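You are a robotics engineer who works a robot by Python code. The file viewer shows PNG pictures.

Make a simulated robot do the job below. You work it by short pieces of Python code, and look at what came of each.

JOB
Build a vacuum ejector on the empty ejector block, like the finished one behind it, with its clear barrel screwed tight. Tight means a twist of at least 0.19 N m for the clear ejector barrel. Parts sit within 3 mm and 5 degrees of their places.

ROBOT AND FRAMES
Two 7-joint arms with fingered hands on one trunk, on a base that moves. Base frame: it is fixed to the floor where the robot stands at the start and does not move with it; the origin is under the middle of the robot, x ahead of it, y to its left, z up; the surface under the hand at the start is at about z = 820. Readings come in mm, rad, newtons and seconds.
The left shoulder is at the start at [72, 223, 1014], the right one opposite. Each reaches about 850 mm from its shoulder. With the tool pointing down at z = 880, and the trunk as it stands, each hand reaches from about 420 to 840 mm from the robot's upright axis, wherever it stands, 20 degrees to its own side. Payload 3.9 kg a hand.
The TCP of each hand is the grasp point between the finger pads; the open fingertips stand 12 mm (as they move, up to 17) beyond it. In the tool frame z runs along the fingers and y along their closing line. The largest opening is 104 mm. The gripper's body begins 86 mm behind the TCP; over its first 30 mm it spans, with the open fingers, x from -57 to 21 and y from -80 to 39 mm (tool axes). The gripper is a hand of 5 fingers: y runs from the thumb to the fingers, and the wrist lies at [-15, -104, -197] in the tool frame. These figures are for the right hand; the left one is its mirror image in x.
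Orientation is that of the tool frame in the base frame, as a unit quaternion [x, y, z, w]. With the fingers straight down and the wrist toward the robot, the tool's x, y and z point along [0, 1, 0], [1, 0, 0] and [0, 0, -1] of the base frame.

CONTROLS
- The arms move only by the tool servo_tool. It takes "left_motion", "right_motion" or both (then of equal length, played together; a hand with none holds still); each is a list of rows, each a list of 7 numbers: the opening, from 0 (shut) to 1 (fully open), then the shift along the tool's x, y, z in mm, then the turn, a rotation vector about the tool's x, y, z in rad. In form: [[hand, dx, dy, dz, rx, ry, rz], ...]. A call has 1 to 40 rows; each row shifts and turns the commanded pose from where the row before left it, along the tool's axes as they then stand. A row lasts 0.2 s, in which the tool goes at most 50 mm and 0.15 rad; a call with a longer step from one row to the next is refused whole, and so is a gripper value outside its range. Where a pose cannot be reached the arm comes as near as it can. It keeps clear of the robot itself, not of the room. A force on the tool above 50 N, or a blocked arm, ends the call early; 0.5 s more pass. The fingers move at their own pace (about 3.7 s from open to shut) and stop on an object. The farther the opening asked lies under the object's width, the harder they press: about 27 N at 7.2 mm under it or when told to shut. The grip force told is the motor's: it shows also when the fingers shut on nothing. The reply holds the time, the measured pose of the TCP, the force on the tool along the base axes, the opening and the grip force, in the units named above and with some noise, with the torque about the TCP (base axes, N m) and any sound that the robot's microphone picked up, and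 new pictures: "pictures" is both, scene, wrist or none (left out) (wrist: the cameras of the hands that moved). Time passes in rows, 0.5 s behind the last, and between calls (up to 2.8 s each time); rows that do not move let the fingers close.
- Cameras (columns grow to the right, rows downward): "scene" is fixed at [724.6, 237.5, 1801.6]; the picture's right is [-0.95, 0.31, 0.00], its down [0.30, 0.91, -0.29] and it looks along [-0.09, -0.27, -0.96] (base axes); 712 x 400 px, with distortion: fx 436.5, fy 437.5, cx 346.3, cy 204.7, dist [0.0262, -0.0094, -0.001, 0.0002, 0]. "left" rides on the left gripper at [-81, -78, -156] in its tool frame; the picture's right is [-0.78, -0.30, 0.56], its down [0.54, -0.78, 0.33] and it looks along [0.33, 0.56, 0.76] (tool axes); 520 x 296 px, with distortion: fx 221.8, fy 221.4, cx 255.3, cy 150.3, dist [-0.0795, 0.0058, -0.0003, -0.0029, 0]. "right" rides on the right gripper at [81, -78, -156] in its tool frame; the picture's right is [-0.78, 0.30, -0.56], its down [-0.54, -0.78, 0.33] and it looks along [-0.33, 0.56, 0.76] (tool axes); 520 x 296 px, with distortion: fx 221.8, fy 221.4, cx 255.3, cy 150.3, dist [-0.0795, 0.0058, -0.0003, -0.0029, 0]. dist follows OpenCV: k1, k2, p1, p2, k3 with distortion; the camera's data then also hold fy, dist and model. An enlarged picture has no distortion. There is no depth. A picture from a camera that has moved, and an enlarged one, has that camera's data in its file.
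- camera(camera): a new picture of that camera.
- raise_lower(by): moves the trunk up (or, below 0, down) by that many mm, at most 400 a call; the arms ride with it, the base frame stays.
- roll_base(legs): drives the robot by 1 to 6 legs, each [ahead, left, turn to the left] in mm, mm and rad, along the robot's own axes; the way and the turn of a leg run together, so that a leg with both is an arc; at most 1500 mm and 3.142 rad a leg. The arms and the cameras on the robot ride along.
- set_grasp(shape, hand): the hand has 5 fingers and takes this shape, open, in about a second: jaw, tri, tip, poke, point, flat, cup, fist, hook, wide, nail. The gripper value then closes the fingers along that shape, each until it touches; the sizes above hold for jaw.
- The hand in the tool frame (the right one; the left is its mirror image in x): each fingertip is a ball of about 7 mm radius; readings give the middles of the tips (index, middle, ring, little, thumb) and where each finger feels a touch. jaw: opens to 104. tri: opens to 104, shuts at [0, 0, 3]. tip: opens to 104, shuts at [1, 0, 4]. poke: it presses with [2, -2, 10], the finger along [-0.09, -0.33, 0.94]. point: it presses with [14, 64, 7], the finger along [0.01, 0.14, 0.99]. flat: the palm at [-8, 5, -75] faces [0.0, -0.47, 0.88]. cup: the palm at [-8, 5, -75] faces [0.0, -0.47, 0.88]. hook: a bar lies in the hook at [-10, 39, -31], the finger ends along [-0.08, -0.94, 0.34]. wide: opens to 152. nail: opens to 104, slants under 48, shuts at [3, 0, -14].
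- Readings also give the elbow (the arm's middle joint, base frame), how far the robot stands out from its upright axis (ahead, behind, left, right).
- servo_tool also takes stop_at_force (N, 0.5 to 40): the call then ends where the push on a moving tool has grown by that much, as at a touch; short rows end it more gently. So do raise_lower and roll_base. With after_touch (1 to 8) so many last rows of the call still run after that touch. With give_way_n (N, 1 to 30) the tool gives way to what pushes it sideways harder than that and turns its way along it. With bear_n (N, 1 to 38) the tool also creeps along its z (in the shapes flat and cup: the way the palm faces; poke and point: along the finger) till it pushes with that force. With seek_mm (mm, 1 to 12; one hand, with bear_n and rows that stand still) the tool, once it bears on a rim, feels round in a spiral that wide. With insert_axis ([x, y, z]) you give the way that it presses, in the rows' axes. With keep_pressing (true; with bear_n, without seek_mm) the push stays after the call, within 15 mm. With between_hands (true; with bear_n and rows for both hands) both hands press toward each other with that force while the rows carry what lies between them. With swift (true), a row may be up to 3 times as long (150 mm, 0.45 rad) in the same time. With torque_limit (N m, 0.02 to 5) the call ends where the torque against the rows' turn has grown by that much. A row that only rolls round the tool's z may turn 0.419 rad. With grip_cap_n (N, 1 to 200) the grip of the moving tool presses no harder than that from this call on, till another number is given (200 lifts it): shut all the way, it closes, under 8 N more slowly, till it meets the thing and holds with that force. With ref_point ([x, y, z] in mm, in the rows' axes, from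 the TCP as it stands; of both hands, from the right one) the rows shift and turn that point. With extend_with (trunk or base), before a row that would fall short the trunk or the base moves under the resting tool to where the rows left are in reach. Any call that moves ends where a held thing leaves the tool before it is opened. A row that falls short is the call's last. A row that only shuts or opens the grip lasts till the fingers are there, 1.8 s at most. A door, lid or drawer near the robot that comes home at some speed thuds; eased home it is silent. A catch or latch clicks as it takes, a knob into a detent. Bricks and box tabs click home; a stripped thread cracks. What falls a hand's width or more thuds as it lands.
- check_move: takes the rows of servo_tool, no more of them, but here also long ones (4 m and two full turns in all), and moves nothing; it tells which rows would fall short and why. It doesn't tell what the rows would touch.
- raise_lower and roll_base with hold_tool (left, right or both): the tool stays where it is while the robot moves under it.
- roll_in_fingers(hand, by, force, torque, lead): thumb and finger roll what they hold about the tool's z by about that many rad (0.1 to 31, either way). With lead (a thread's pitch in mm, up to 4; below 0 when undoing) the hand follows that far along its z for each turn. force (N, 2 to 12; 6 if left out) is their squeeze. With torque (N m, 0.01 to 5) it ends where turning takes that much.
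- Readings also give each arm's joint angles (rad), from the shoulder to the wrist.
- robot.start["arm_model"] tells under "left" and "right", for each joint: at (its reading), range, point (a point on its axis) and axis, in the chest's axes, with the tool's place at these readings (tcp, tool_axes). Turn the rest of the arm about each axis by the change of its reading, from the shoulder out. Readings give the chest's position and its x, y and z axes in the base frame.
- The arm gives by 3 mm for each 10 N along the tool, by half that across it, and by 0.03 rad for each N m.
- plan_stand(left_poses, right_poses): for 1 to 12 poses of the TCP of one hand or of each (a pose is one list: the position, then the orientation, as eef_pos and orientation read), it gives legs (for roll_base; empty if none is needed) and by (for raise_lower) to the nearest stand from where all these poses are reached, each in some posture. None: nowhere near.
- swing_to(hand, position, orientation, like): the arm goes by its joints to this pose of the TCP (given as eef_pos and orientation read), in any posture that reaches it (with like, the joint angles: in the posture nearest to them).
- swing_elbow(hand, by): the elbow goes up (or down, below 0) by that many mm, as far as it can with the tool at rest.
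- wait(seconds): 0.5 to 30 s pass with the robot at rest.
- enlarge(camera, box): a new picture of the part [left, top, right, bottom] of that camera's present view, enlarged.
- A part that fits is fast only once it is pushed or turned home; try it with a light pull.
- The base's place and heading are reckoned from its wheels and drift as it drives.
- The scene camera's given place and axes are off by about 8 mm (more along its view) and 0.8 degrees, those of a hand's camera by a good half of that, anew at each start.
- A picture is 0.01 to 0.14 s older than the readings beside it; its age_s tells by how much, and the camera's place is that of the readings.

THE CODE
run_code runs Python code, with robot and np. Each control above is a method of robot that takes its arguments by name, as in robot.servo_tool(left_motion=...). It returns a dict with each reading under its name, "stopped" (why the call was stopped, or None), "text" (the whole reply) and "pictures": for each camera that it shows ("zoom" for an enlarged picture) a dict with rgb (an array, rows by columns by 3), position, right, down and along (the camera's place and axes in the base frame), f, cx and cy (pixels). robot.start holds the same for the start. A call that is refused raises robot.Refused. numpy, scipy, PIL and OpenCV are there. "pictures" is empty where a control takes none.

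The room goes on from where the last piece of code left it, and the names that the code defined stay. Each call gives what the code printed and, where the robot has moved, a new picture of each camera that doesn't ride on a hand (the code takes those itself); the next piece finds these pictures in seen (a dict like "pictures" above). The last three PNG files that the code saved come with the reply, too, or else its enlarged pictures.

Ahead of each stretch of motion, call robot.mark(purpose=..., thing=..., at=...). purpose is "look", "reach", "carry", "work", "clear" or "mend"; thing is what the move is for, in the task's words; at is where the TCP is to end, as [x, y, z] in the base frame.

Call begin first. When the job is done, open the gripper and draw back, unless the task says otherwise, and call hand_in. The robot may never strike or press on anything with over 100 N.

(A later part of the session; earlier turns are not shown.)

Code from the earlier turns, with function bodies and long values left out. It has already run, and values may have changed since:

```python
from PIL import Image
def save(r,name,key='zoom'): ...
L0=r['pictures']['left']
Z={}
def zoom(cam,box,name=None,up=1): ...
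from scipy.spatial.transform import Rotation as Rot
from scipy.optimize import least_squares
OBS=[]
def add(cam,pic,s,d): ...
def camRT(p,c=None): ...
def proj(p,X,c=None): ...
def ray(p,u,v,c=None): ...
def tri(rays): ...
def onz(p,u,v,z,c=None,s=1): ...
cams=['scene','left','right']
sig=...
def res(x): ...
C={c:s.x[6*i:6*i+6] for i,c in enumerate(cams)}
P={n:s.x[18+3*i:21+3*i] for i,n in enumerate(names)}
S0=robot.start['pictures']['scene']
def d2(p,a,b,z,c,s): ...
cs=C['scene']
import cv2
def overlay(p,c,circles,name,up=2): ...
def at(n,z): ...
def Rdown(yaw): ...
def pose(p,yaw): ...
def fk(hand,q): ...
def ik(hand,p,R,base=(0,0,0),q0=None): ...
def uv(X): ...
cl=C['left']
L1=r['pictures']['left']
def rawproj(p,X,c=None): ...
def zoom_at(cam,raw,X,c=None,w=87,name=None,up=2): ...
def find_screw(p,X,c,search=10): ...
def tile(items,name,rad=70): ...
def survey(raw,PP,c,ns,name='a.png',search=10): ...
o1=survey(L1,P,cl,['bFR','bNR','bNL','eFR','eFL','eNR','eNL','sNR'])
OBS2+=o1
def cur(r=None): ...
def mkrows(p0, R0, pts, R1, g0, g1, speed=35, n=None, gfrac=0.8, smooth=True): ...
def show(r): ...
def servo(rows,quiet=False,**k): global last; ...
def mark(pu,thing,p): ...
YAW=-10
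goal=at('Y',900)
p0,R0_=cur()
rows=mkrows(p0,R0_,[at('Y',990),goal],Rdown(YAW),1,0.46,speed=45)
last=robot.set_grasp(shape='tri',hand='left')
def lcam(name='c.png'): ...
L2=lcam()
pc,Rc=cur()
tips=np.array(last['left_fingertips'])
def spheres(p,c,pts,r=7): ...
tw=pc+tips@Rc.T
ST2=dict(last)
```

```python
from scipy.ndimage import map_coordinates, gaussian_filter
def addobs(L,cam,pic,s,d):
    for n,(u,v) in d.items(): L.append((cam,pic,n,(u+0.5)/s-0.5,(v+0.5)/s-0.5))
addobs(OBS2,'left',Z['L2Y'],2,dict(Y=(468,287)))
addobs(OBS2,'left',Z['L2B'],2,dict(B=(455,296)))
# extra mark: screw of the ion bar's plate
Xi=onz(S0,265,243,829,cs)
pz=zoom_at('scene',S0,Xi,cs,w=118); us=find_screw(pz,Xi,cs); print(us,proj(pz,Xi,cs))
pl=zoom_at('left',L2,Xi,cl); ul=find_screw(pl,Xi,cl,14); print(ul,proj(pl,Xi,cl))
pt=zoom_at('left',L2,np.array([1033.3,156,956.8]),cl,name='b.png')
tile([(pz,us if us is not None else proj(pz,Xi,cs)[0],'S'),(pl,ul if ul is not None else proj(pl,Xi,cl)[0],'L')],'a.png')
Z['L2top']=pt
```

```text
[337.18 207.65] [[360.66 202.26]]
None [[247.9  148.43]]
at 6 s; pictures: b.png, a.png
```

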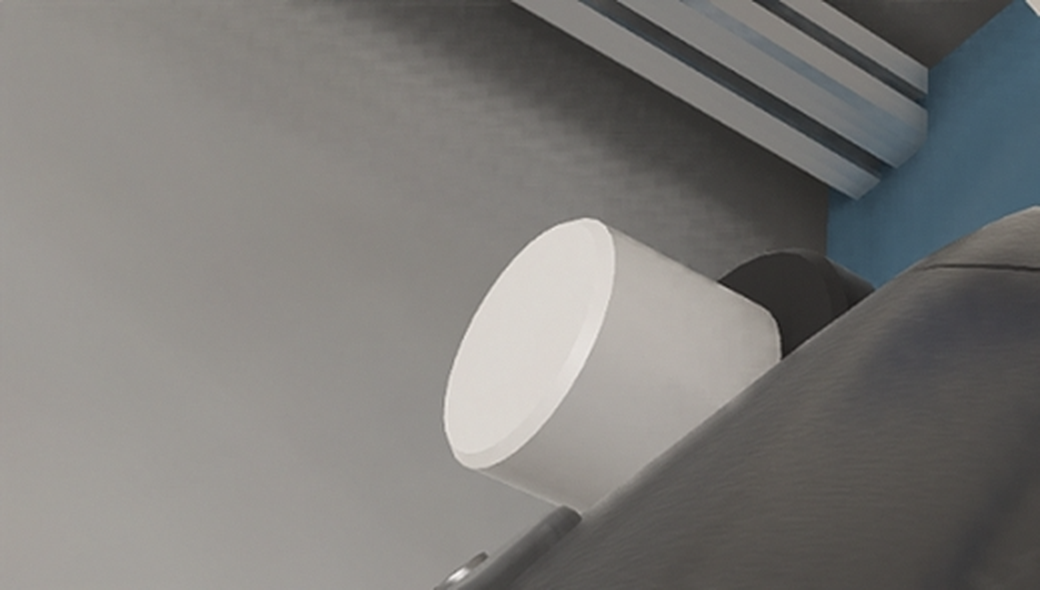

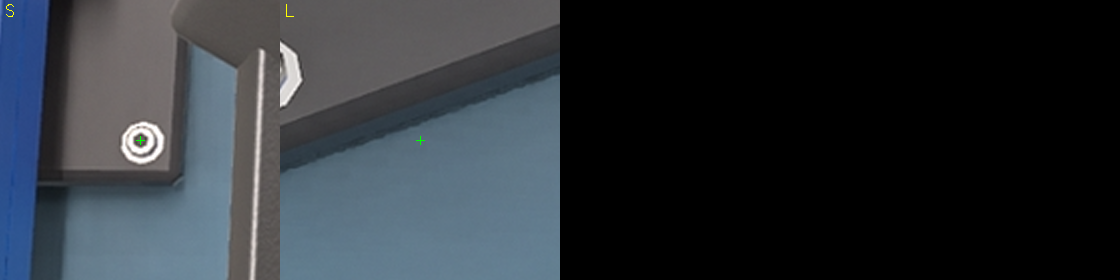

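```python
Xi=onz(pz,*us,829.5,cs); ul=find_screw(pl,Xi,cl,10); print(ul,proj(pl,Xi,cl))
OBS.append(('scene',pz,'ion',*us)); OBS2.append(('left',pl,'ion',*ul)); P['ion']=Xi
addobs(OBS,'scene',Z['Ssample'],1,dict(stop=(235,209))); addobs(OBS,'left',Z['Lsample'],2,dict(stop=(346,46))); addobs(OBS2,'left',Z['L2top'],2,dict(stop=(522,337))); P['stop']=np.array([1033.3,156,956.8])
CT=np.array([-81,-78,-156.])
cts=[];crs=[]
for pic,st in [(L0,robot.start),(L2,ST2)]:
    p_,R_=cur(st); cts.append(R_.T@(pic['position']-p_)); crs.append(R_.T@camRT(pic)[0])
print(cts); CR=Rot.from_matrix(np.array(crs)).mean().as_matrix()
def toolpic(p):
    q=dict(p); q['position']=CT; q['right'],q['down'],q['along']=CR.T; return q
TOBS=[(toolpic(Z['L2f']),tips[0],603/2-.25,208/2-.25,1.2),(toolpic(Z['L2f']),tips[1],443/2-.25,305/2-.25,1.2),(toolpic(Z['L2Y']),tips[4],420/2-.25,480/2-.25,1.2)]
def BA(useT=True,verbose=True):
    names=sorted({o[2] for o in OBS+OBS2})
    vk=lambda p:tuple(np.round(p['position'],1))
    views=sorted({vk(o[1]) for o in OBS+OBS2 if o[0]=='left'})
    nv=len(views)
    def unpack(x):
        C={c:x[6*i:6*i+6] for i,c in enumerate(cams)}; D=x[18:21]; Vv={k:x[21+6*i:27+6*i] for i,k in enumerate(views)}
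        o=21+6*nv; return C,D,Vv,{n:x[o+3*i:o+3+3*i] for i,n in enumerate(names)}
    def res(x):
        C,D,Vv,PP=unpack(x); r=[]; Rd=Rot.from_euler('z',D[2]).as_matrix(); o=np.array([147,-84,0])
        for L,pre in((OBS,1),(OBS2,0)):
            for cam,p,n,u,v in L:
                X=Rd@(PP[n]-o)+o+[D[0],D[1],0] if pre else PP[n]
                c=C[cam]+(Vv[vk(p)] if cam=='left' else 0)
                R,t=camRT(p,c); xx=(X-t)@R
                r+=[(xx[0]-(u-p['cx'])*xx[2]/p['f'])/.2,(xx[1]-(v-p['cy'])*xx[2]/p['f'])/.2]
        if useT:
            for p,X,u,v,sg in TOBS:
                R,t=camRT(p,C['left']); xx=(X-t)@R
                r+=[(xx[0]-(u-p['cx'])*xx[2]/p['f'])/sg,(xx[1]-(v-p['cy'])*xx[2]/p['f'])/sg]
        for c in cams: r+=list(C[c]/sig[c])
        r+=list(D/[3,3,.005])
        for k in views: r+=list(Vv[k]/[.4,.4,.4,.0015,.0015,.0015])
        zs=np.array([PP[n][2] for n in names if n[0] in 'bs' and n[1] in 'FN']); r+=list((zs-zs.mean())/0.1)
        zs=np.array([PP[n][2] for n in 'YRB']); r+=list((zs-zs.mean())/0.1)
        return np.array(r)
    s=least_squares(res,np.r_[np.concatenate([C[c] for c in cams]),np.zeros(3+6*nv),np.concatenate([P[n] for n in names])],x_scale='jac')
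    C2,D,Vv,PP=unpack(s.x); sd=unpack(np.sqrt(np.diag(np.linalg.inv(s.jac.T@s.jac))))
    if verbose:
        print('cost',s.cost,len(s.fun),'drift',D[:2],np.degrees(D[2]))
        for c in cams: print(c,C2[c][:3],np.degrees(C2[c][3:]),sd[0][c][:3])
        for n in names:
            if n[1:2] not in ('F','N'): print(n,PP[n],sd[3][n])
    return C2,D,Vv,PP
_=BA(False)
C,D,Vv,P=BA(True); cl=C['left']
```

```text
[160.62 111.01] [[204.22 108.99]]
[array([ -81.38,  -77.53, -157.6 ]), array([ -80.2 ,  -78.36, -156.94])]
cost 40.40541927079259 174 drift [-0.2   0.01] -0.40154614412951767
scene [ 3.5  -3.91 -0.19] [ 0.89 -0.09 -0.7 ] [2.81 2.73 2.52]
left [-1.91  3.06 -1.68] [ 0.23 -0.07 -0.19] [2.05 1.98 2.  ]
right [ 1.39 -0.66  3.65] [0.11 0.09 0.1 ] [2.04 2.05 2.06]
B [917.7  222.12 853.99] [2.27 2.18 2.41]
R [898.24 159.76 853.98] [2.2  2.13 2.41]
Y [878.96  97.5  854.  ] [2.14 2.1  2.41]
bar [ 590.08 -143.59  919.97] [2.07 2.17 2.55]
boss [765.61 206.23 863.39] [2.15 2.12 2.42]
em [670.78  36.07 865.85] [2.05 2.07 2.4 ]
ion [838.3  -22.79 829.31] [2.26 2.26 4.86]
stop [1036.19  164.21  954.14] [2.29 2.23 2.3 ]
cost 42.127643874381185 180 drift [-0.35 -0.38] -0.3967334316945393
scene [ 4.86 -3.41 -0.49] [ 0.91 -0.05 -0.73] [2.57 2.46 2.03]
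left [-2.24  4.94 -2.6 ] [ 0.2  -0.06 -0.2 ] [0.75 0.77 1.84]
right [0.44 0.15 2.31] [0.12 0.06 0.07] [1.57 1.26 1.65]
B [915.88 223.47 854.19] [1.45 1.13 1.92]
R [896.44 161.11 854.18] [1.38 1.04 1.93]
Y [877.19  98.85 854.2 ] [1.32 0.97 1.92]
bar [ 588.47 -142.34  920.23] [1.33 1.29 2.17]
boss [763.84 207.54 863.58] [1.29 1.09 1.94]
em [669.08  37.34 866.07] [1.2  1.06 1.95]
ion [836.58 -21.48 829.37] [1.54 1.37 4.64]
stop [1034.42  165.61  954.29] [1.56 1.18 1.78]
at 6 s; pictures: none, as the robot has not moved
```

```python
def circ(cen,r,ax,a):
    ax=np.array(ax,float); ax=ax/np.linalg.norm(ax); e1=np.array([1.,0,0])-ax[0]*ax; e1/=np.linalg.norm(e1); e2=np.cross(ax,e1)
    return np.array(cen)+r*(np.outer(np.cos(a),e1)+np.outer(np.sin(a),e2))
def edges(p,c,cen,r,ax=(0,0,1),w=5,a=None):
    if a is None: a=np.linspace(0,2*np.pi,90,endpoint=False)
    q=proj(p,circ(cen,r,ax,a),c); q2=proj(p,circ(cen,r,ax,a+.01),c); t=q2-q; t/=np.linalg.norm(t,axis=1)[:,None]; n=np.c_[t[:,1],-t[:,0]]
    s=np.arange(-w,w+.01,.25); pts=q[:,None]+s[None,:,None]*n[:,None]
    im=gaussian_filter(p['rgb'].astype(float),(0.8,0.8,0))
    pr=np.stack([map_coordinates(im[...,k],[pts[...,1],pts[...,0]],order=3,mode='nearest') for k in range(3)],-1)
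    g=np.linalg.norm(np.gradient(pr,axis=1),axis=2); i=g.argmax(1); ok=(i>0)&(i<len(s)-1)&(g.max(1)>1.0)
    return pts[np.arange(len(a)),i][ok],n[ok],a[ok]
def fitcirc(p,c,cen,r,free='xyr',w=5,a=None,ax=(0,0,1)):
    x=np.r_[cen,r].astype(float); idx=['xyzr'.index(k) for k in free]
    for ww in (w,max(2.5,w/2),2):
        e,n,aa=edges(p,c,x[:3],x[3],ax,ww,a)
        def f(y):
            z=x.copy(); z[idx]=y; return ((proj(p,circ(z[:3],z[3],ax,aa),c)-e)*n).sum(1)
        s=least_squares(f,x[idx],loss='cauchy',f_scale=.5); x[idx]=s.x
    return x,round(float(np.median(np.abs(s.fun))),2),len(aa)
Rd=Rot.from_euler('z',D[2]).as_matrix(); o_=np.array([147,-84,0])
pre=lambda X:Rd@(X-o_)+o_+[D[0],D[1],0]
for n in 'YRB':
    for k,c in [('Snoz','scene'),('Lnoz','left'),('Rnoz','right')]: print(n,k,fitcirc(Z[k],C[c],pre(P[n]),13.3,w=3),pre(P[n]))
for n,k in [('Y','L1noz'),('R','L1noz'),('Y','L2Y'),('B','L2B')]: print(n,k,fitcirc(Z[k],cl,P[n],13.3),P[n])
overlay(Z['L2Y'],cl,[(P['Y'],13.4),(P['Y']-[0,0,18],13.4),(P['Y']-[0,0,30],13.4),(P['Y'],8.3),(P['Y']-[0,0,11],7.3)],'a.png')
print({n:P[n] for n in P if n[1:2] in ('F','N')})
```

```text
Y Snoz (array([878.29,  93.31, 854.2 ,  13.61]), 0.02, 90) [878.09  93.41 854.2 ]
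Y Lnoz (array([876.92,  93.73, 854.2 ,  13.48]), 0.0, 90) [878.09  93.41 854.2 ]
Y Rnoz (array([878.42,  93.51, 854.2 ,  13.57]), 0.0, 90) [878.09  93.41 854.2 ]
R Snoz (array([898.03, 155.48, 854.18,  13.6 ]), 0.01, 88) [897.77 155.54 854.18]
R Lnoz (array([896.69, 155.72, 854.18,  13.46]), 0.02, 88) [897.77 155.54 854.18]
R Rnoz (array([898.08, 155.66, 854.18,  13.56]), 0.01, 89) [897.77 155.54 854.18]
B Snoz (array([917.78, 217.65, 854.19,  13.59]), 0.01, 89) [917.64 217.76 854.19]
B Lnoz (array([916.59, 217.74, 854.19,  13.47]), 0.01, 89) [917.64 217.76 854.19]
B Rnoz (array([917.79, 217.66, 854.19,  13.51]), 0.01, 89) [917.64 217.76 854.19]
Y L1noz (array([877.42,  98.49, 854.2 ,  13.54]), 0.01, 90) [877.19  98.85 854.2 ]
R L1noz (array([896.78, 160.82, 854.18,  13.54]), 0.01, 89) [896.44 161.11 854.18]
Y L2Y (array([877.72,  99.4 , 854.2 ,  13.54]), 0.01, 85) [877.19  98.85 854.2 ]
B L2B (array([916.32, 223.88, 854.19,  13.52]), 0.03, 68) [915.88 223.47 854.19]
{'bFL': array([806.95, 234.32, 825.09]), 'bFR': array([784.43, 161.38, 825.06]), 'bNL': array([743.72, 253.78, 825.09]), 'bNR': array([721.1 , 181.01, 825.05]), 'eFL': array([696.26,  63.72, 825.14]), 'eFR': array([676.59,   0.48, 824.99]), 'eNL': array([661.76,  74.5 , 825.14]), 'eNR': array([642.17,  11.14, 824.94]), 'sNL': array([1013.82,  211.73,  825.08]), 'sNR': array([991.36, 138.95, 825.03])}
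at 6 s; pictures: a.png
```

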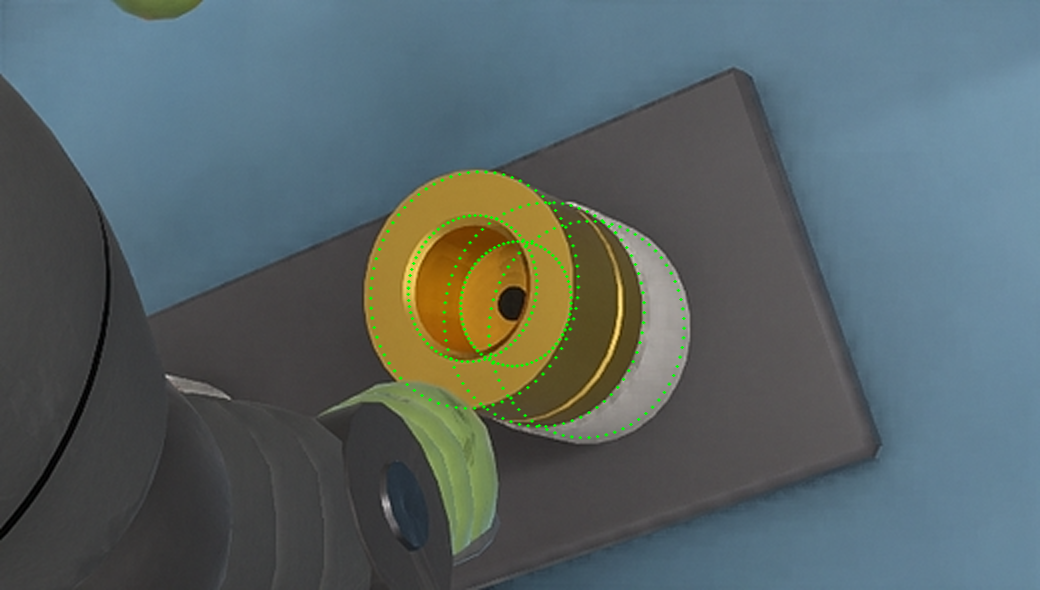

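```python
RW=Rdown(YAW)
goal=np.array([877.6,99.3,850.3])-RW[:,1]*0.6
mark('reach','yellow nozzle',goal)
p0,R0_=cur(); p0=(p0+L2['position']-R0_@[-81,-78,-156.5])/2
servo(mkrows(p0,R0_,[goal+[0,0,28],goal],RW,0.46,0.40,speed=14),stop_at_force=6)
L3=lcam(); pc,Rc=cur(); tips=np.array(last['left_fingertips']); tw=pc+tips@Rc.T
Z['L3Y']=zoom_at('left',L3,P['Y']+[0,0,-5],cl,w=130)
f=fitcirc(Z['L3Y'],cl,[877.6,99.3,854.2],13.52,'xyz',w=7); print(f, Rc.T@(f[0][:3]-pc))
overlay(Z['L3Y'],cl,[(f[0][:3],13.5)]+spheres(Z['L3Y'],cl,tw[[0,1,4]]),'a.png')
print(Rc.T@(L3['position']-pc))
```

```text
clock: 9.1
left_eef_pos: [877.9, 99.5, 850.1]
left_orientation: [0.766, 0.643, 0.004, 0.0]
left_force: [-0.4, -0.4, 0.0]
left_wrist_torque: [-0.02, 0.01, -0.03]
left_width: 42.1
left_gripper_force: 0.2
left_shape: tri
left_fingertips: [[-8.3, 28.3, 3.6], [9.7, 28.1, 4.8], [24.6, -6.7, -55.3], [37.0, -7.9, -62.0], [-1.1, -29.6, 3.1]]
left_joint angles: [1.546, 1.0, -1.093, 1.475, 1.072, -1.264, 0.546]
left_elbow: [535.5, 308.6, 975.5]
left joints allow a turn about the tool's z of: [1.396, -2.094]
chest position: [183.3, -94.9, 1020.8]
elbow v 457 stopped None
(array([875.96,  98.74, 854.2 ,  13.52]), 0.03, 90) [-1.06 -1.76 -4.12]
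[ -81.59  -79.41 -155.81]
at 9 s; pictures: scene, c.png, a.png
```

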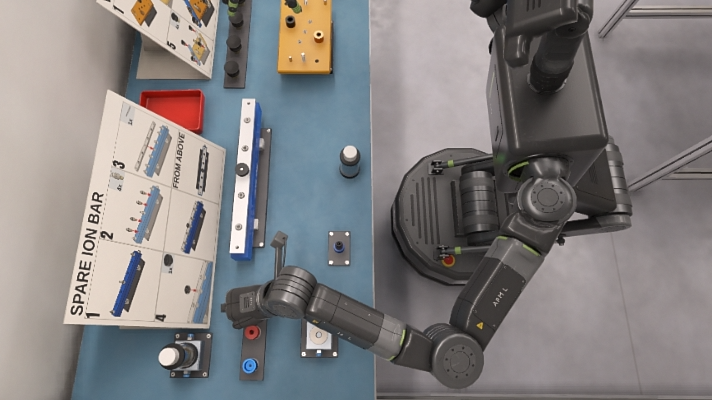

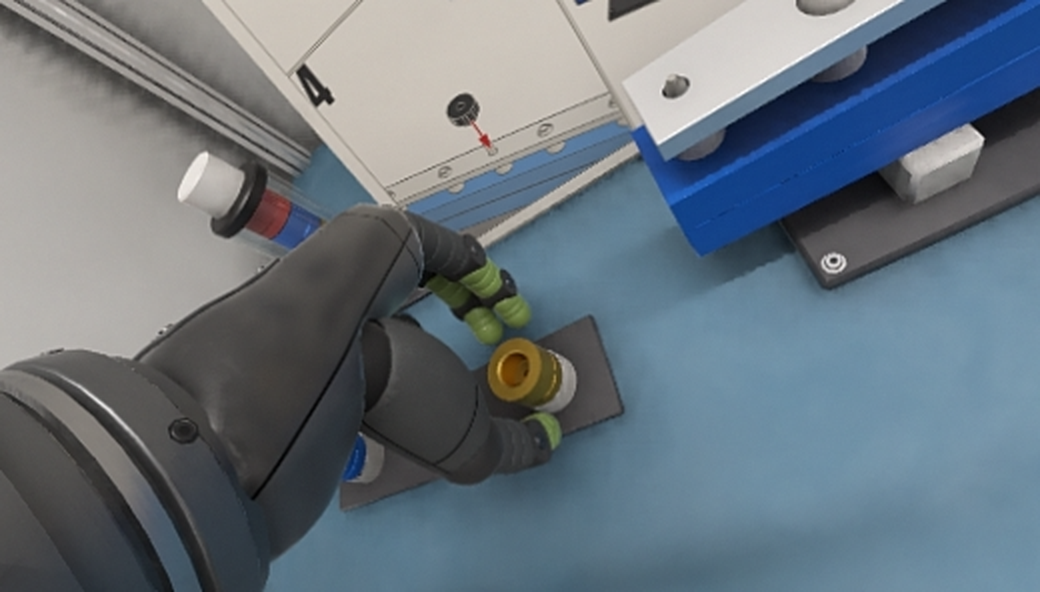

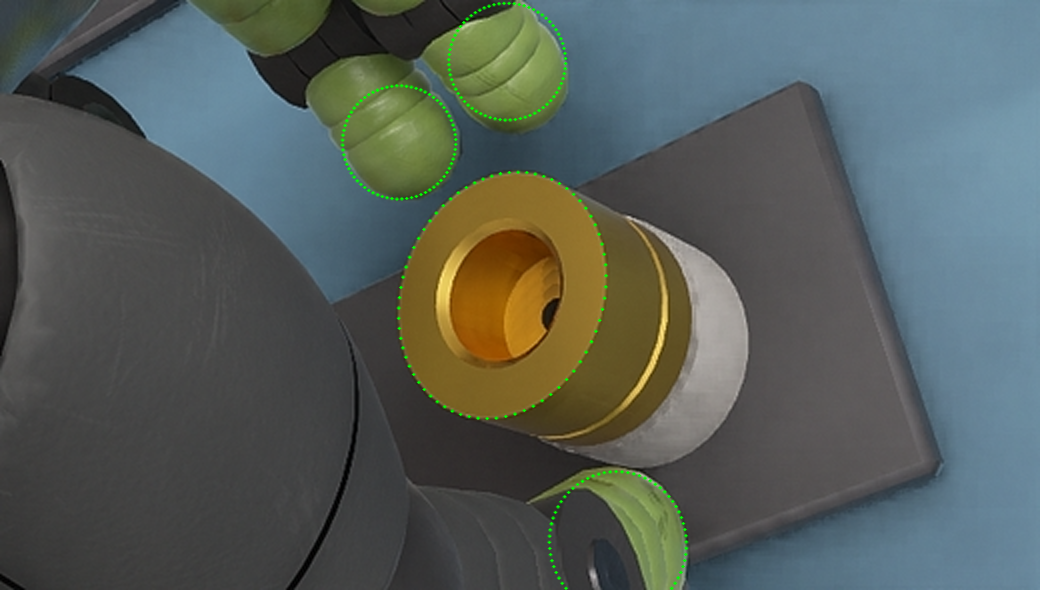

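```python
cts.append(Rc.T@(L3['position']-pc)); crs.append(Rc.T@camRT(L3)[0]); print(np.mean(cts,0))
mark('reach','yellow nozzle',pc)
servo([[0.0,-0.3,-0.6,0,0,0,0],[0.0,0,0,0,0,0,0]]+[[0,0,0,0,0,0,0]]*4,grip_cap_n=18)
L4=lcam(None); pc,Rc=cur(); tips=np.array(last['left_fingertips'])
Z['L4Y']=zoom_at('left',L4,P['Y']+[0,0,-5],cl,w=130); tp=toolpic(Z['L4Y'])
print(fitcirc(toolpic(Z['L3Y']),cl,[-.5,-.3,-4.3],13.52,'xyz',w=7))
f=fitcirc(tp,cl,[0,0,-4.3],13.52,'xyz',w=7); print(f)
overlay(tp,cl,[(f[0][:3],13.5),(f[0][:3]+[0,0,18],13.5)]+spheres(tp,cl,tips[[0,1,4]]),'a.png')
```

```text
[ -81.06  -78.43 -156.78]
clock: 11.6
left_eef_pos: [876.1, 99.9, 850.2]
left_orientation: [0.766, 0.643, 0.003, 0.001]
left_force: [-1.1, -0.1, 1.1]
left_mean force: [0.4, 0.03, 0.07]
left_wrist_torque: [0.03, -0.01, -0.01]
left_width: 18.2
left_gripper_force: 12.7
left_shape: tri
left_fingertips: [[-10.1, 15.1, 3.6], [10.5, 13.2, 3.7], [25.0, -5.5, -64.1], [36.1, -7.7, -69.0], [-0.3, -19.4, 2.5]]
left_touch: [[-6.9, 10.8, 3.5], [7.8, 8.7, 4.3], -, -, [-0.1, -15.1, 4.6]]
left_joint angles: [1.546, 1.0, -1.093, 1.48, 1.07, -1.265, 0.552]
left_elbow: [541.2, 306.1, 977.9]
left joints allow a turn about the tool's z of: [1.396, -2.094]
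chest position: [183.4, -94.9, 1020.8]
elbow v 457 stopped None
(array([-0.6 ,  0.26, -3.92, 13.52]), 0.03, 90)
(array([-0.33,  0.68, -5.27, 13.52]), 0.22, 90)
at 12 s; pictures: scene, a.png
```

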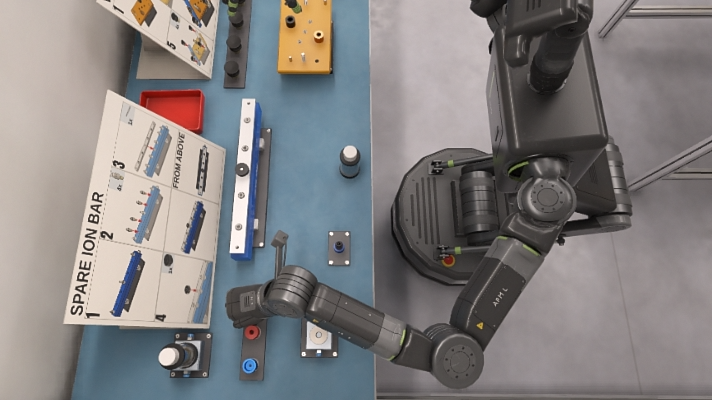

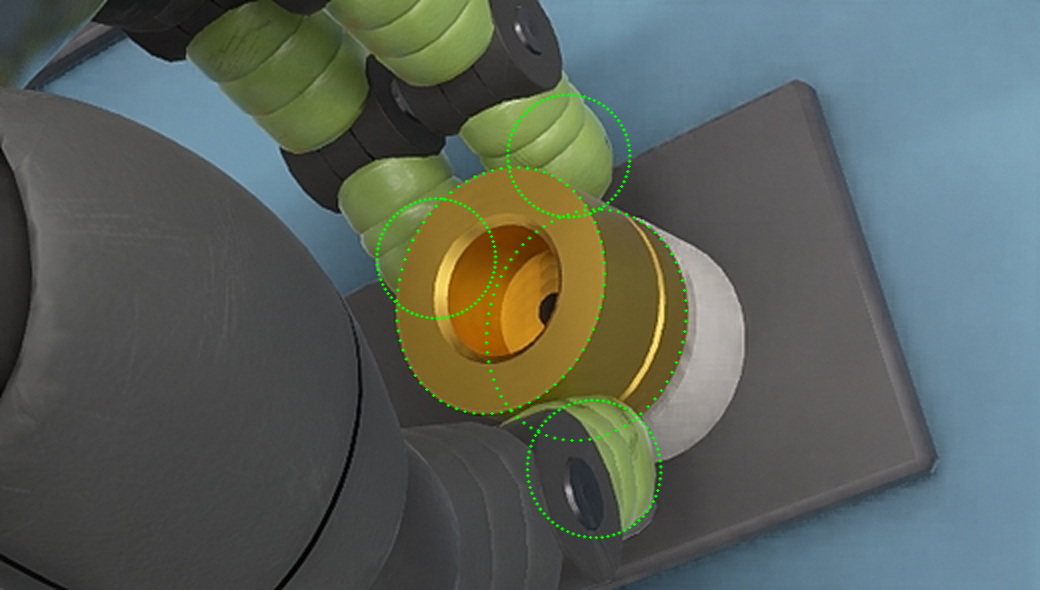

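```python
gY=np.array([876.9,99.4,850.2])   # TCP at the grasp
goal=np.r_[gY[:2]+(P['boss']-P['Y'])[:2],898]
mark('carry','yellow nozzle',goal)
rows=mkrows(gY,RW,[gY+[0,0,22],gY+[0,0,60],goal+[12,-10,14],goal],RW,0,0,speed=24)
print(np.array(rows)[:,1:4].cumsum(0))
servo(rows)
L5=lcam(); pc,Rc=cur()
Z['L5']=zoom_at('left',L5,pc+[0,0,-20],cl,w=150); tp=toolpic(Z['L5'])
f=fitcirc(tp,cl,[0,0.5,-4.5],13.52,'xyz',w=7); print(f)
bt=Rc.T@(P['boss']-pc); g=fitcirc(tp,cl,bt,18.3,'xyr',w=7); print(bt,g)
overlay(tp,cl,[(f[0][:3],13.5),(f[0][:3]+[0,0,18],13.5),(g[0][:3],g[0][3])],'a.png')
```

```text
[[   0.      0.     -3.04]
 [   0.      0.    -11.57]
 [   0.      0.    -24.66]
 [   0.      0.    -41.4 ]
 [   7.34  -10.79  -54.13]
 [  19.03  -27.96  -58.71]
 [  31.49  -46.27  -60.48]
 [  43.99  -64.63  -60.99]
 [  55.96  -82.26  -60.91]
 [  66.85  -98.4   -60.29]
 [  76.09 -112.25  -58.69]
 [  82.82 -122.73  -54.97]
 [  86.24 -128.53  -49.83]
 [  87.36 -130.5   -47.8 ]]
clock: 14.7
left_eef_pos: [763.1, 208.1, 898.4]
left_orientation: [0.765, 0.644, 0.004, 0.0]
left_force: [-0.5, -0.7, -0.2]
left_wrist_torque: [-0.01, 0.01, 0.01]
left_width: 14.8
left_gripper_force: 18.0
left_shape: tri
left_fingertips: [[-10.2, 14.6, 3.7], [10.2, 9.8, 3.5], [25.0, -3.8, -65.7], [37.1, -5.0, -71.2], [0.7, -17.7, 3.1]]
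left_touch: [[-9.2, 11.4, 5.0], [6.3, 7.2, 5.6], -, -, [-0.7, -12.6, 2.8]]
left_joint angles: [1.503, 1.48, -1.002, 1.861, 1.314, -1.276, 0.501]
left_elbow: [417.8, 406.9, 1012.9]
left joints allow a turn about the tool's z of: [1.92, -2.793]
chest position: [181.0, -94.1, 1023.5]
elbow v 515 stopped None
(array([ 8.39,  8.63, 10.68, 13.52]), 0.68, 38)
[-0.64  0.65 34.82] (array([-1.56,  1.28, 34.82, 18.54]), 0.58, 58)
at 15 s; pictures: scene, c.png, a.png
```

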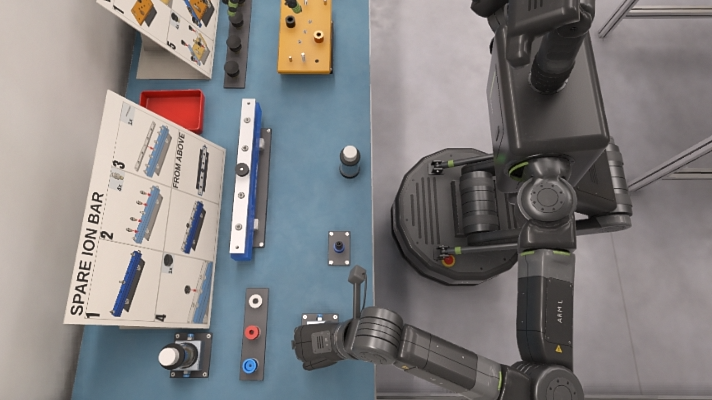

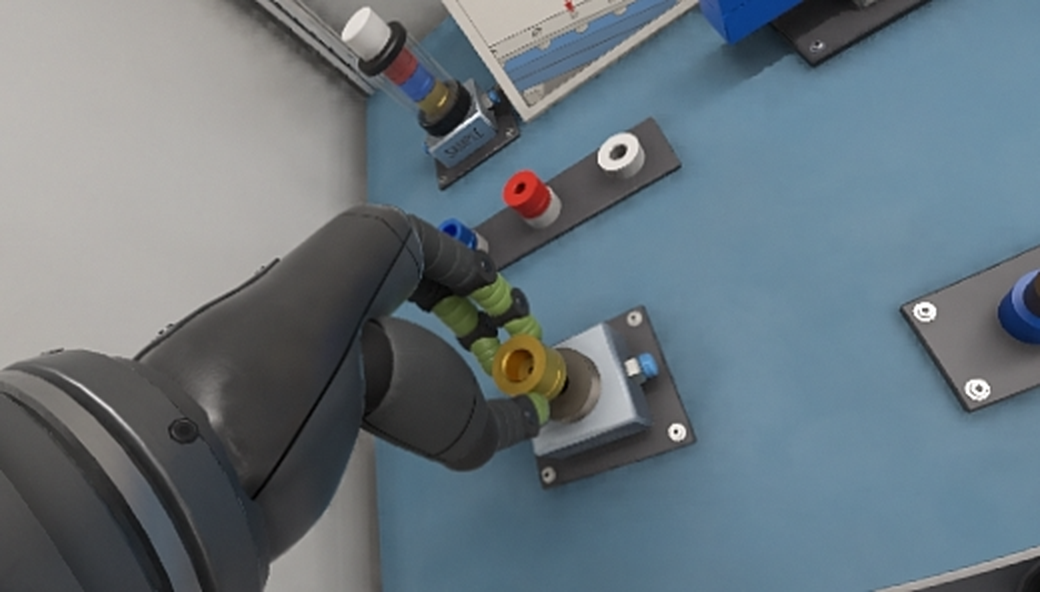

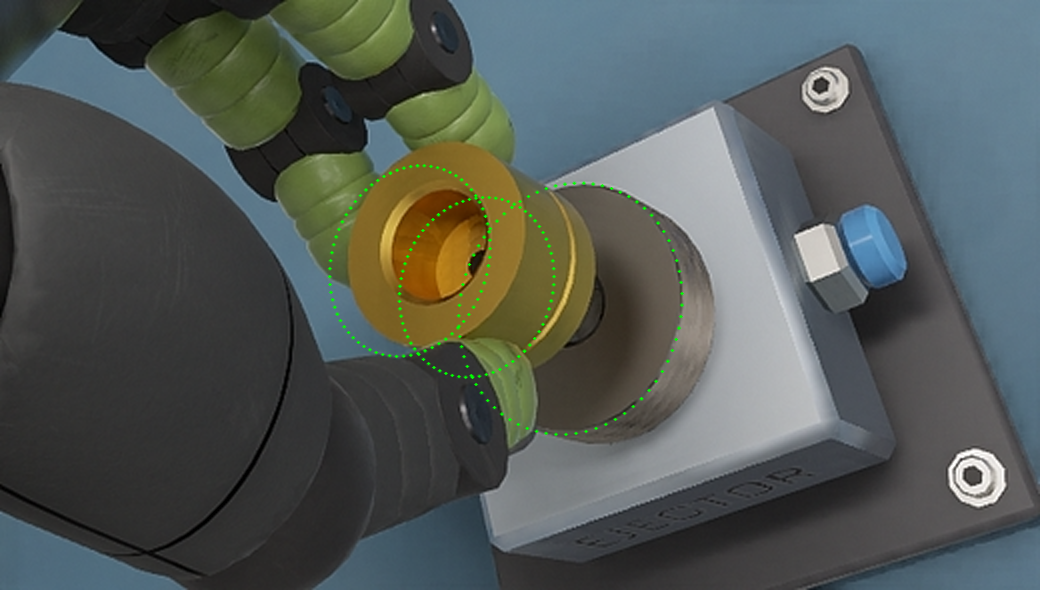

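```python
def arcs(p,c,cen,ax,kind,half=70):
    if kind=='full': return np.linspace(0,2*np.pi,90,endpoint=False)
    t=camRT(p,c)[1]; a=np.linspace(0,2*np.pi,360,endpoint=False); d=np.linalg.norm(circ(cen,5,ax,a)-t,axis=1)
    a0=a[d.argmin()] if kind=='near' else a[d.argmax()]
    return a0+np.radians(np.linspace(-half,half,int(half*.7)))
def fitbody(p,c,x0,model,ws=(7,4,2.5,2),fixtilt=False,zprior=None):
    # tool frame; x = top centre, tilt of the axis (dx/dz, dy/dz)
    x=np.array(x0,float)
    axf=lambda x:np.array([x[3],x[4],1])/np.linalg.norm([x[3],x[4],1])
    for w in ws:
        E=[]
        for d,r,kind,half in model:
            cen=x[:3]+d*axf(x); E.append((d,r)+edges(p,c,cen,r,axf(x),w,arcs(p,c,cen,axf(x),kind,half)))
        def f(y):
            o=[((proj(p,circ(y[:3]+d*axf(y),r,axf(y),aa),c)-e)*n).sum(1) for d,r,e,n,aa in E]
            if fixtilt: o.append(np.repeat((y[3:]-x0[3:])*100,50))
            if zprior is not None: o.append(np.repeat([(y[2]-zprior)*.3],20))
            return np.concatenate(o)
        s=least_squares(f,x,loss='soft_l1',f_scale=.3,x_scale=[1,1,1,.05,.05]); x=s.x
    return x,round(float(np.median(np.abs(s.fun))),3),[len(e[2]) for e in E]
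def bodycircles(x,model):
    ax=np.array([x[3],x[4],1]); ax/=np.linalg.norm(ax); return [(x[:3]+d*ax,r,ax) for d,r,_,_ in model]
t3=toolpic(Z['L3Y']); c3=np.array([-0.6,0.26,-3.92])
print(fitcirc(t3,cl,c3,8.3,'r',w=3))
print(fitcirc(t3,cl,c3+[0,0,18],13.52,'z',w=3,a=arcs(t3,cl,c3,(0,0,1),'near',60)))
print(fitcirc(t3,cl,c3+[0,0,1],7.3,'zr',w=3,a=arcs(t3,cl,c3,(0,0,1),'far',100)))
print(fitcirc(t3,cl,c3+[0,0,11],7.3,'z',w=3,a=arcs(t3,cl,c3,(0,0,1),'far',50)))
MY=[(0,13.52,'full',0),(0,8.3,'full',0),(18,13.52,'near',60)]
print('in holder',fitbody(t3,cl,np.r_[c3,0,0],MY,ws=(3,2,2)))
c0=onz(tp,436,246,-4.2,cl,2); print(c0)
Z['L5n']=zoom_at('left',L5,pc+Rc@(c0+[0,0,8]),cl); tn=toolpic(Z['L5n'])
np.set_printoptions(precision=3)
fb=fitbody(tn,cl,np.r_[c0,0,0],MY); print(fb)
overlay(tn,cl,bodycircles(fb[0],MY),'a.png')
o5=survey(L5,P,cl,['bFR','bNR','bNL','eFL','eNL','sNR','sNL','ion'],'b.png',search=6)
```

```text
(array([-0.6 ,  0.26, -3.92,  8.27]), 0.01, 83)
(array([-0.6 ,  0.26, 15.19, 13.52]), 0.01, 42)
(array([-0.6 ,  0.26, -2.79,  7.3 ]), 0.0, 70)
(array([-0.6 ,  0.26,  8.34,  7.3 ]), 0.25, 35)
in holder (array([-1.36, -0.54, -5.43, -0.02, -0.02]), 0.25, [90, 84, 42])
[-3.7  -0.14 -4.2 ]
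(array([-3.144,  1.043, -3.335,  0.002, -0.048]), 0.458, [88, 81, 38])
bFR [-2.356  0.745]
bNR [-3.18  -1.279]
bNL [-2.009 -0.937]
eFL [-7.48   0.213]
eNL [-8.084 -1.729]
sNR [-1.867  2.257]
sNL [-1.942  1.051]
ion [-4.064  7.578]
at 15 s; pictures: a.png, b.png
```

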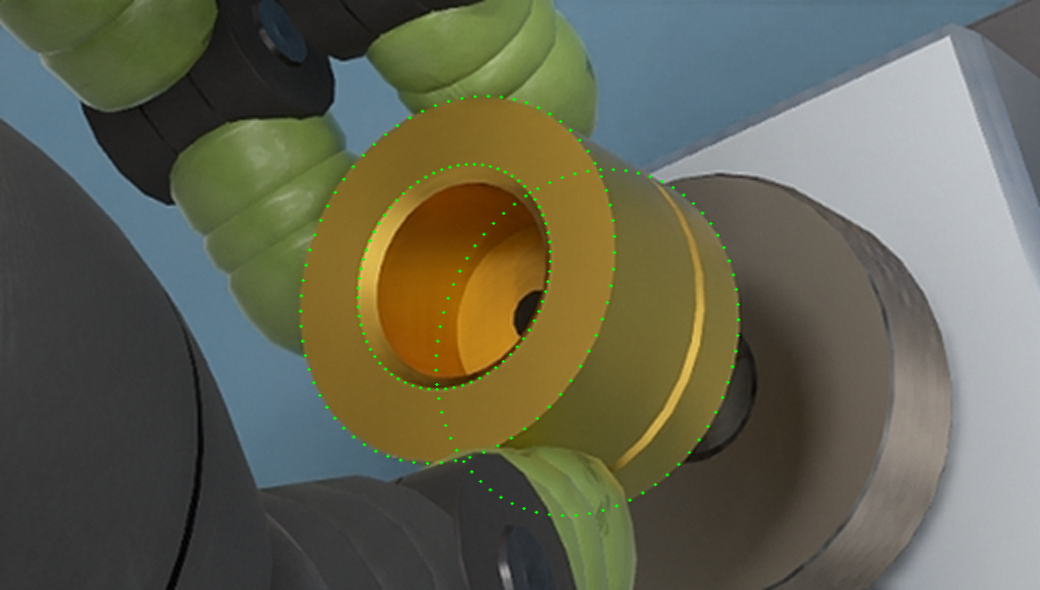

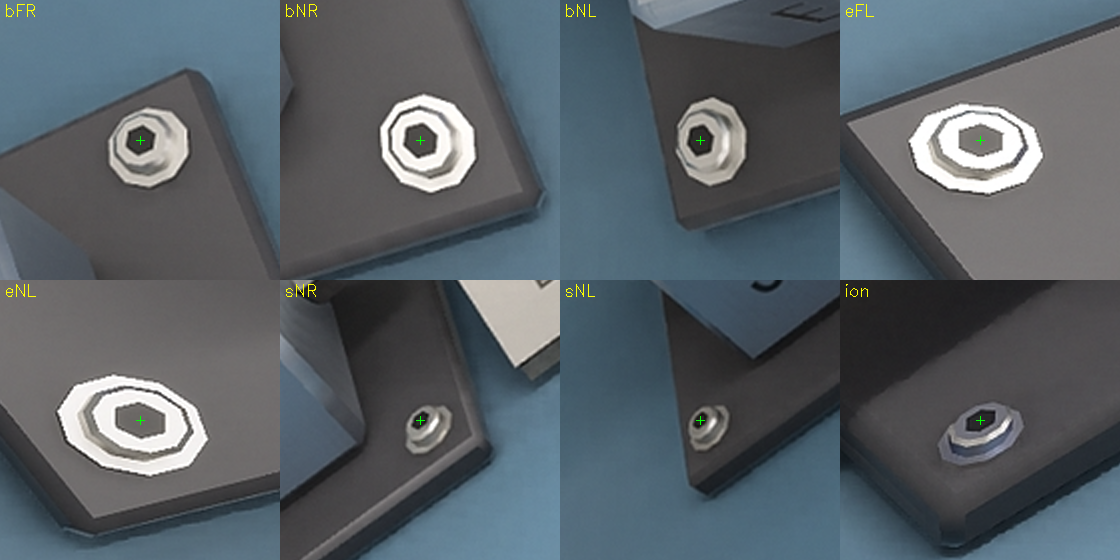

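```python
MY=[(0,13.52,'full',0),(0,8.27,'full',0),(1.13,7.3,'far',100),(19.1,13.52,'near',60)]
print('in holder',fitbody(t3,cl,np.r_[c3,0,0],MY,ws=(3,2,2)))
print('gripped',fitbody(toolpic(Z['L4Y']),cl,np.r_[0,1,-4,0,0],MY,ws=(4,3,2,2)))
fb=fitbody(tn,cl,fb[0],MY); print('now',fb)
OBS2+=o5
C,D,Vv,P=BA(True); cl=C['left']
def locate(obs):
    # tool pose in the base frame, from marks, with the readings as a weak prior
    pc,Rc=cur()
    def f(x):
        R=Rot.from_rotvec(x[3:]).as_matrix()@Rc; r=[]
        for _,p,n,u,v in obs:
            Rk,t=camRT(toolpic(p),cl); xx=(R.T@(P[n]-pc-x[:3])-t)@Rk
            r+=[(xx[0]-(u-p['cx'])*xx[2]/p['f'])/.15,(xx[1]-(v-p['cy'])*xx[2]/p['f'])/.15]
        return np.r_[r,x[:3]/.8,x[3:]/.003]
    s=least_squares(f,np.zeros(6),x_scale=[1,1,1,.005,.005,.005],loss='soft_l1'); print('locate',s.x,s.cost)
    return pc+s.x[:3],Rot.from_rotvec(s.x[3:]).as_matrix()@Rc
pv,Rv=locate(o5)
fb=fitbody(tn,cl,fb[0],MY); print('now',fb)
bt=Rv.T@(P['boss']-pv); print('boss in tool',bt,'down in tool',Rv.T@[0,0,-1])
print(fitcirc(tn,cl,bt,18.3,'xyr',w=4,a=arcs(tn,cl,bt,(0,0,1),'near',100)-0.3),fitcirc(tp,cl,bt,18.3,'xyr',w=3,a=arcs(tn,cl,bt,(0,0,1),'near',90)))
overlay(tp,cl,bodycircles(fb[0],MY)+[(bt,18.3),(bt,6),(bt+[0,0,10],18.5)],'a.png')
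```

```text
in holder (array([-0.612,  0.255, -3.952, -0.001, -0.003]), 0.007, [90, 84, 70, 42])
gripped (array([ 0.172,  1.206, -4.299,  0.01 ,  0.013]), 0.007, [90, 81, 70, 39])
now (array([-2.351,  1.928, -1.701,  0.018, -0.028]), 0.041, [87, 80, 70, 38])
cost 43.72669322314524 202 drift [-0.46  -0.758] -0.4154651573385029
scene [ 4.71  -3.525 -1.167] [ 0.91  -0.045 -0.669] [2.542 2.398 1.801]
left [-2.452  5.147 -2.501] [ 0.256  0.001 -0.167] [0.728 0.736 1.835]
right [0.534 0.486 2.333] [0.087 0.09  0.122] [1.523 1.217 1.624]
B [916.561 223.736 853.47 ] [1.288 1.007 1.711]
R [897.057 161.295 853.457] [1.25  0.957 1.712]
Y [877.711  98.953 853.485] [1.227 0.923 1.71 ]
bar [ 588.378 -142.341  919.66 ] [1.289 1.161 2.031]
boss [764.302 207.904 862.853] [1.188 0.957 1.724]
em [669.251  37.522 865.373] [1.159 0.966 1.752]
ion [837.215 -22.046 826.775] [1.268 0.95  1.845]
stop [1035.23   165.716  953.775] [1.356 1.091 1.653]
locate [ 0.18   1.425 -0.608  0.001 -0.     0.002] 2.3729320809800645
now (array([-2.274,  1.977, -1.615,  0.017, -0.028]), 0.039, [87, 80, 70, 38])
boss in tool [-1.681  1.101 34.935] down in tool [-0.007 -0.005  1.   ]
(array([-1.901,  1.08 , 34.935, 18.248]), 0.23, 42) (array([-1.549,  1.543, 34.935, 18.597]), 0.56, 54)
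at 15 s; pictures: a.png
```

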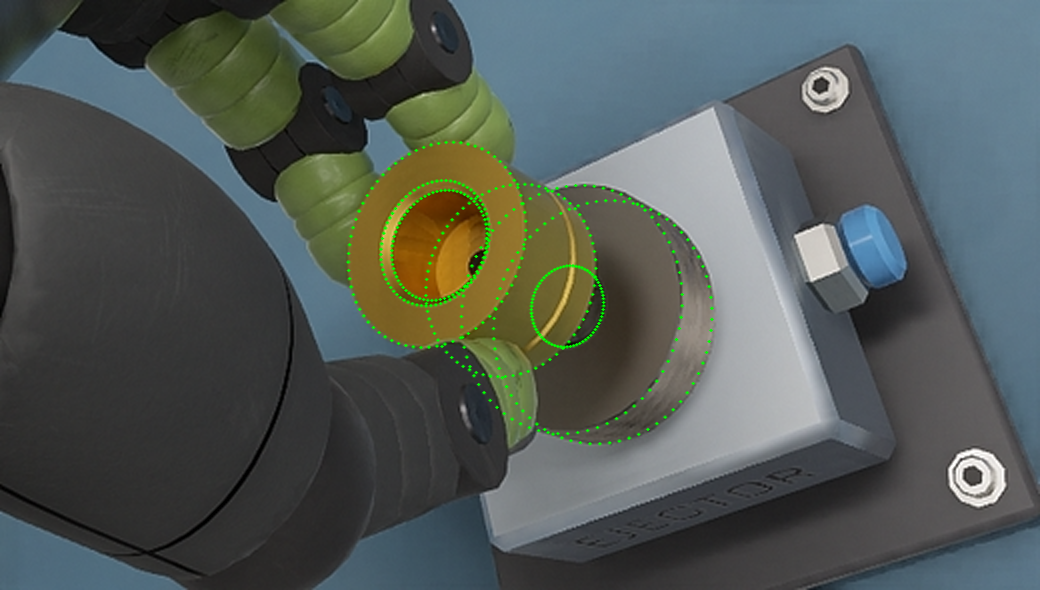

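```python
def insert_rows(x,target,down,tipd,bodyh,extra=2.0,clear=2.0,g=0.0,step=2.5):
    ax=np.array([x[3],x[4],1]); ax/=np.linalg.norm(ax); down=np.array(down)/np.linalg.norm(down)
    R1=Rot.from_rotvec(np.cross(ax,down)).as_matrix(); tip=x[:3]+tipd*ax
    p1=np.array(target)-clear*down-R1@tip
    rows=mkrows(np.zeros(3),np.eye(3),[p1],R1,g,g,n=3)
    L=clear+tipd-bodyh+extra; n=int(np.ceil(L/step)); d=R1.T@down*L/n
    return rows+[[g]+[float(v) for v in d]+[0,0,0]]*n, p1+down*(L-extra)
rows,pe=insert_rows(fb[0],[-1.75,1.15,34.9],Rv.T@[0,0,-1],29.5,19.1)
print(np.array(rows).sum(0),pv+Rv@pe)
mark('carry','yellow nozzle',pv+Rv@pe)
servo(rows,stop_at_force=6)
def look(x0,model,ns=('bFR','bNR','bNL','eFL','eNL','sNR','sNL','ion'),ws=(9,6,4,2.5,2)):
    global Lc,tn,pv,Rv
    Lc=lcam(None); pc,Rc=cur()
    tn=toolpic(zoom_at('left',Lc,pc+Rc@(np.array(x0[:3])+[0,0,10]),cl,w=100))
    fb=fitbody(tn,cl,x0,model,ws=ws)
    obs=[]
    for n in ns:
        p=zoom_at('left',Lc,P[n],cl)
        if p is None: continue
        u=find_screw(p,P[n],cl,4)
        if u is not None: obs.append(('left',p,n,*u))
    print([o[2] for o in obs]); pv,Rv=locate(obs)
    print('tool',fb,'\nworld top',pv+Rv@fb[0][:3],'axis',Rv@[fb[0][3],fb[0][4],1])
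    overlay(tn,cl,bodycircles(fb[0],model),'a.png'); return fb
fb=look(fb[0],MY)
```

```text
[ 0.     0.993 -1.062 19.496 -0.022 -0.024 -0.   ] [762.814 210.368 880.281]
clock: 16.6
left_eef_pos: [762.9, 209.6, 890.1]
left_orientation: [0.766, 0.643, -0.002, 0.018]
left_force: [0.0, 1.7, 1.4]
left_wrist_torque: [-0.01, -0.03, 0.0]
left_width: 14.6
left_gripper_force: 18.3
left_shape: tri
left_fingertips: [[-9.3, 15.2, 4.4], [9.7, 10.7, 2.8], [25.0, -3.8, -65.7], [37.1, -5.0, -71.2], [-0.7, -18.0, 2.8]]
left_touch: [[-7.9, 11.3, 4.3], [5.1, 7.1, 5.7], -, -, [-1.1, -14.0, 3.4]]
left_joint angles: [1.473, 1.511, -1.011, 1.871, 1.332, -1.201, 0.508]
left_elbow: [407.5, 408.2, 1012.3]
left joints allow a turn about the tool's z of: [2.618, -2.793]
chest position: [180.7, -94.2, 1023.5]
stopped in row 7 (left hand): the force on the tool changed by as much as was asked; the commanded pose now lies on the row's line, as far along as the tool got
elbow v 513 stopped stopped in row 7 (left hand): the force on the tool changed by as much as was asked; the commanded pose now lies on the row's line, as far along as the tool got
['bFR', 'bNR', 'bNL', 'eFL', 'eNL', 'sNR', 'sNL', 'ion']
locate [-0.196  0.3    0.225  0.003 -0.002  0.003] 1.969738830931293
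tool (array([-2.19 ,  2.102, -1.686, -0.051, -0.05 ]), 0.005, [88, 83, 70, 40]) 
world top [764.365 207.432 892.116] axis [-0.036 -0.069 -1.   ]
at 17 s; pictures: scene, a.png
```

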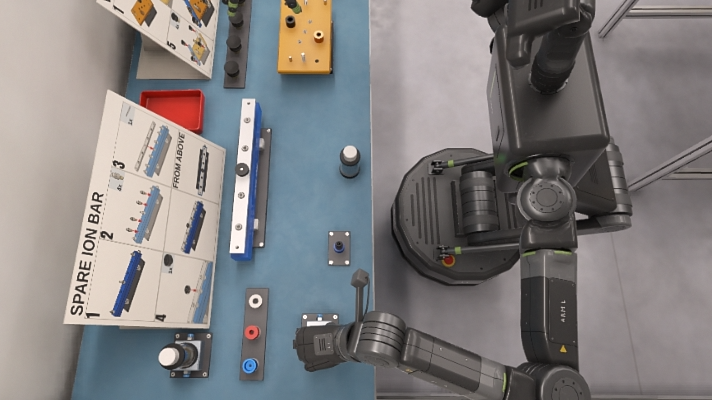

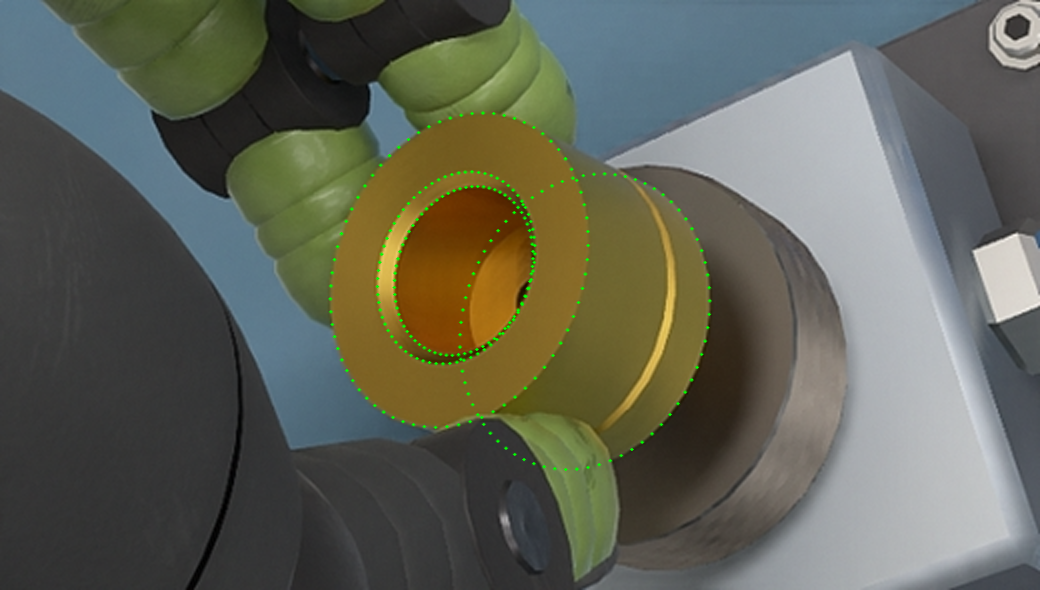

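```python
last=robot.wait(seconds=0.8); show(last)
fb=look(fb[0],MY)
bt=Rv.T@(P['boss']-pv); dn=Rv.T@[0,0,-1]; print(bt,dn)
print(fitcirc(tn,cl,bt,18.3,'xy',w=4,a=arcs(tn,cl,bt,dn,'near',70),ax=dn))
x=fb[0]; ax=np.array([x[3],x[4],1]); print('tip',x[:3]+29.2*ax)
overlay(tn,cl,bodycircles(fb[0],MY)+[(bt,18.3,dn),(bt,6,dn),(x[:3]+29.2*ax,5,ax)],'a.png')
```

```text
clock: 17.4
left_eef_pos: [763.0, 209.8, 890.1]
left_orientation: [0.766, 0.642, 0.0, 0.019]
left_force: [1.0, 1.3, 3.0]
left_mean force: [0.73, 0.85, 2.27]
left_wrist_torque: [-0.02, 0.0, 0.03]
left_width: 14.2
left_gripper_force: 18.2
left_shape: tri
left_fingertips: [[-9.3, 15.2, 4.4], [8.9, 10.0, 3.6], [25.0, -3.8, -65.7], [37.1, -5.0, -71.2], [-0.7, -18.0, 2.8]]
left_touch: [[-8.1, 10.6, 5.0], [4.6, 7.2, 6.5], -, -, [-0.7, -14.3, 3.5]]
left_joint angles: [1.475, 1.511, -1.011, 1.873, 1.33, -1.201, 0.508]
left_elbow: [407.5, 408.2, 1012.3]
chest position: [180.8, -94.1, 1023.6]
elbow v 513 stopped None
['bFR', 'bNR', 'bNL', 'eFL', 'eNL', 'sNR', 'sNL', 'ion']
locate [-0.216  0.27   0.214  0.003  0.001  0.005] 2.106084685877822
tool (array([-1.919,  1.964, -1.602, -0.068, -0.048]), 0.015, [88, 83, 70, 40]) 
world top [764.355 207.889 892.011] axis [-0.036 -0.085 -0.999]
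[-1.275  1.105 27.536] [ 0.022 -0.028  0.999]
(array([-1.544,  1.156, 27.536, 18.3  ]), 0.32, 37)
tip [-3.906  0.554 27.598]
at 17 s; pictures: scene, a.png
```

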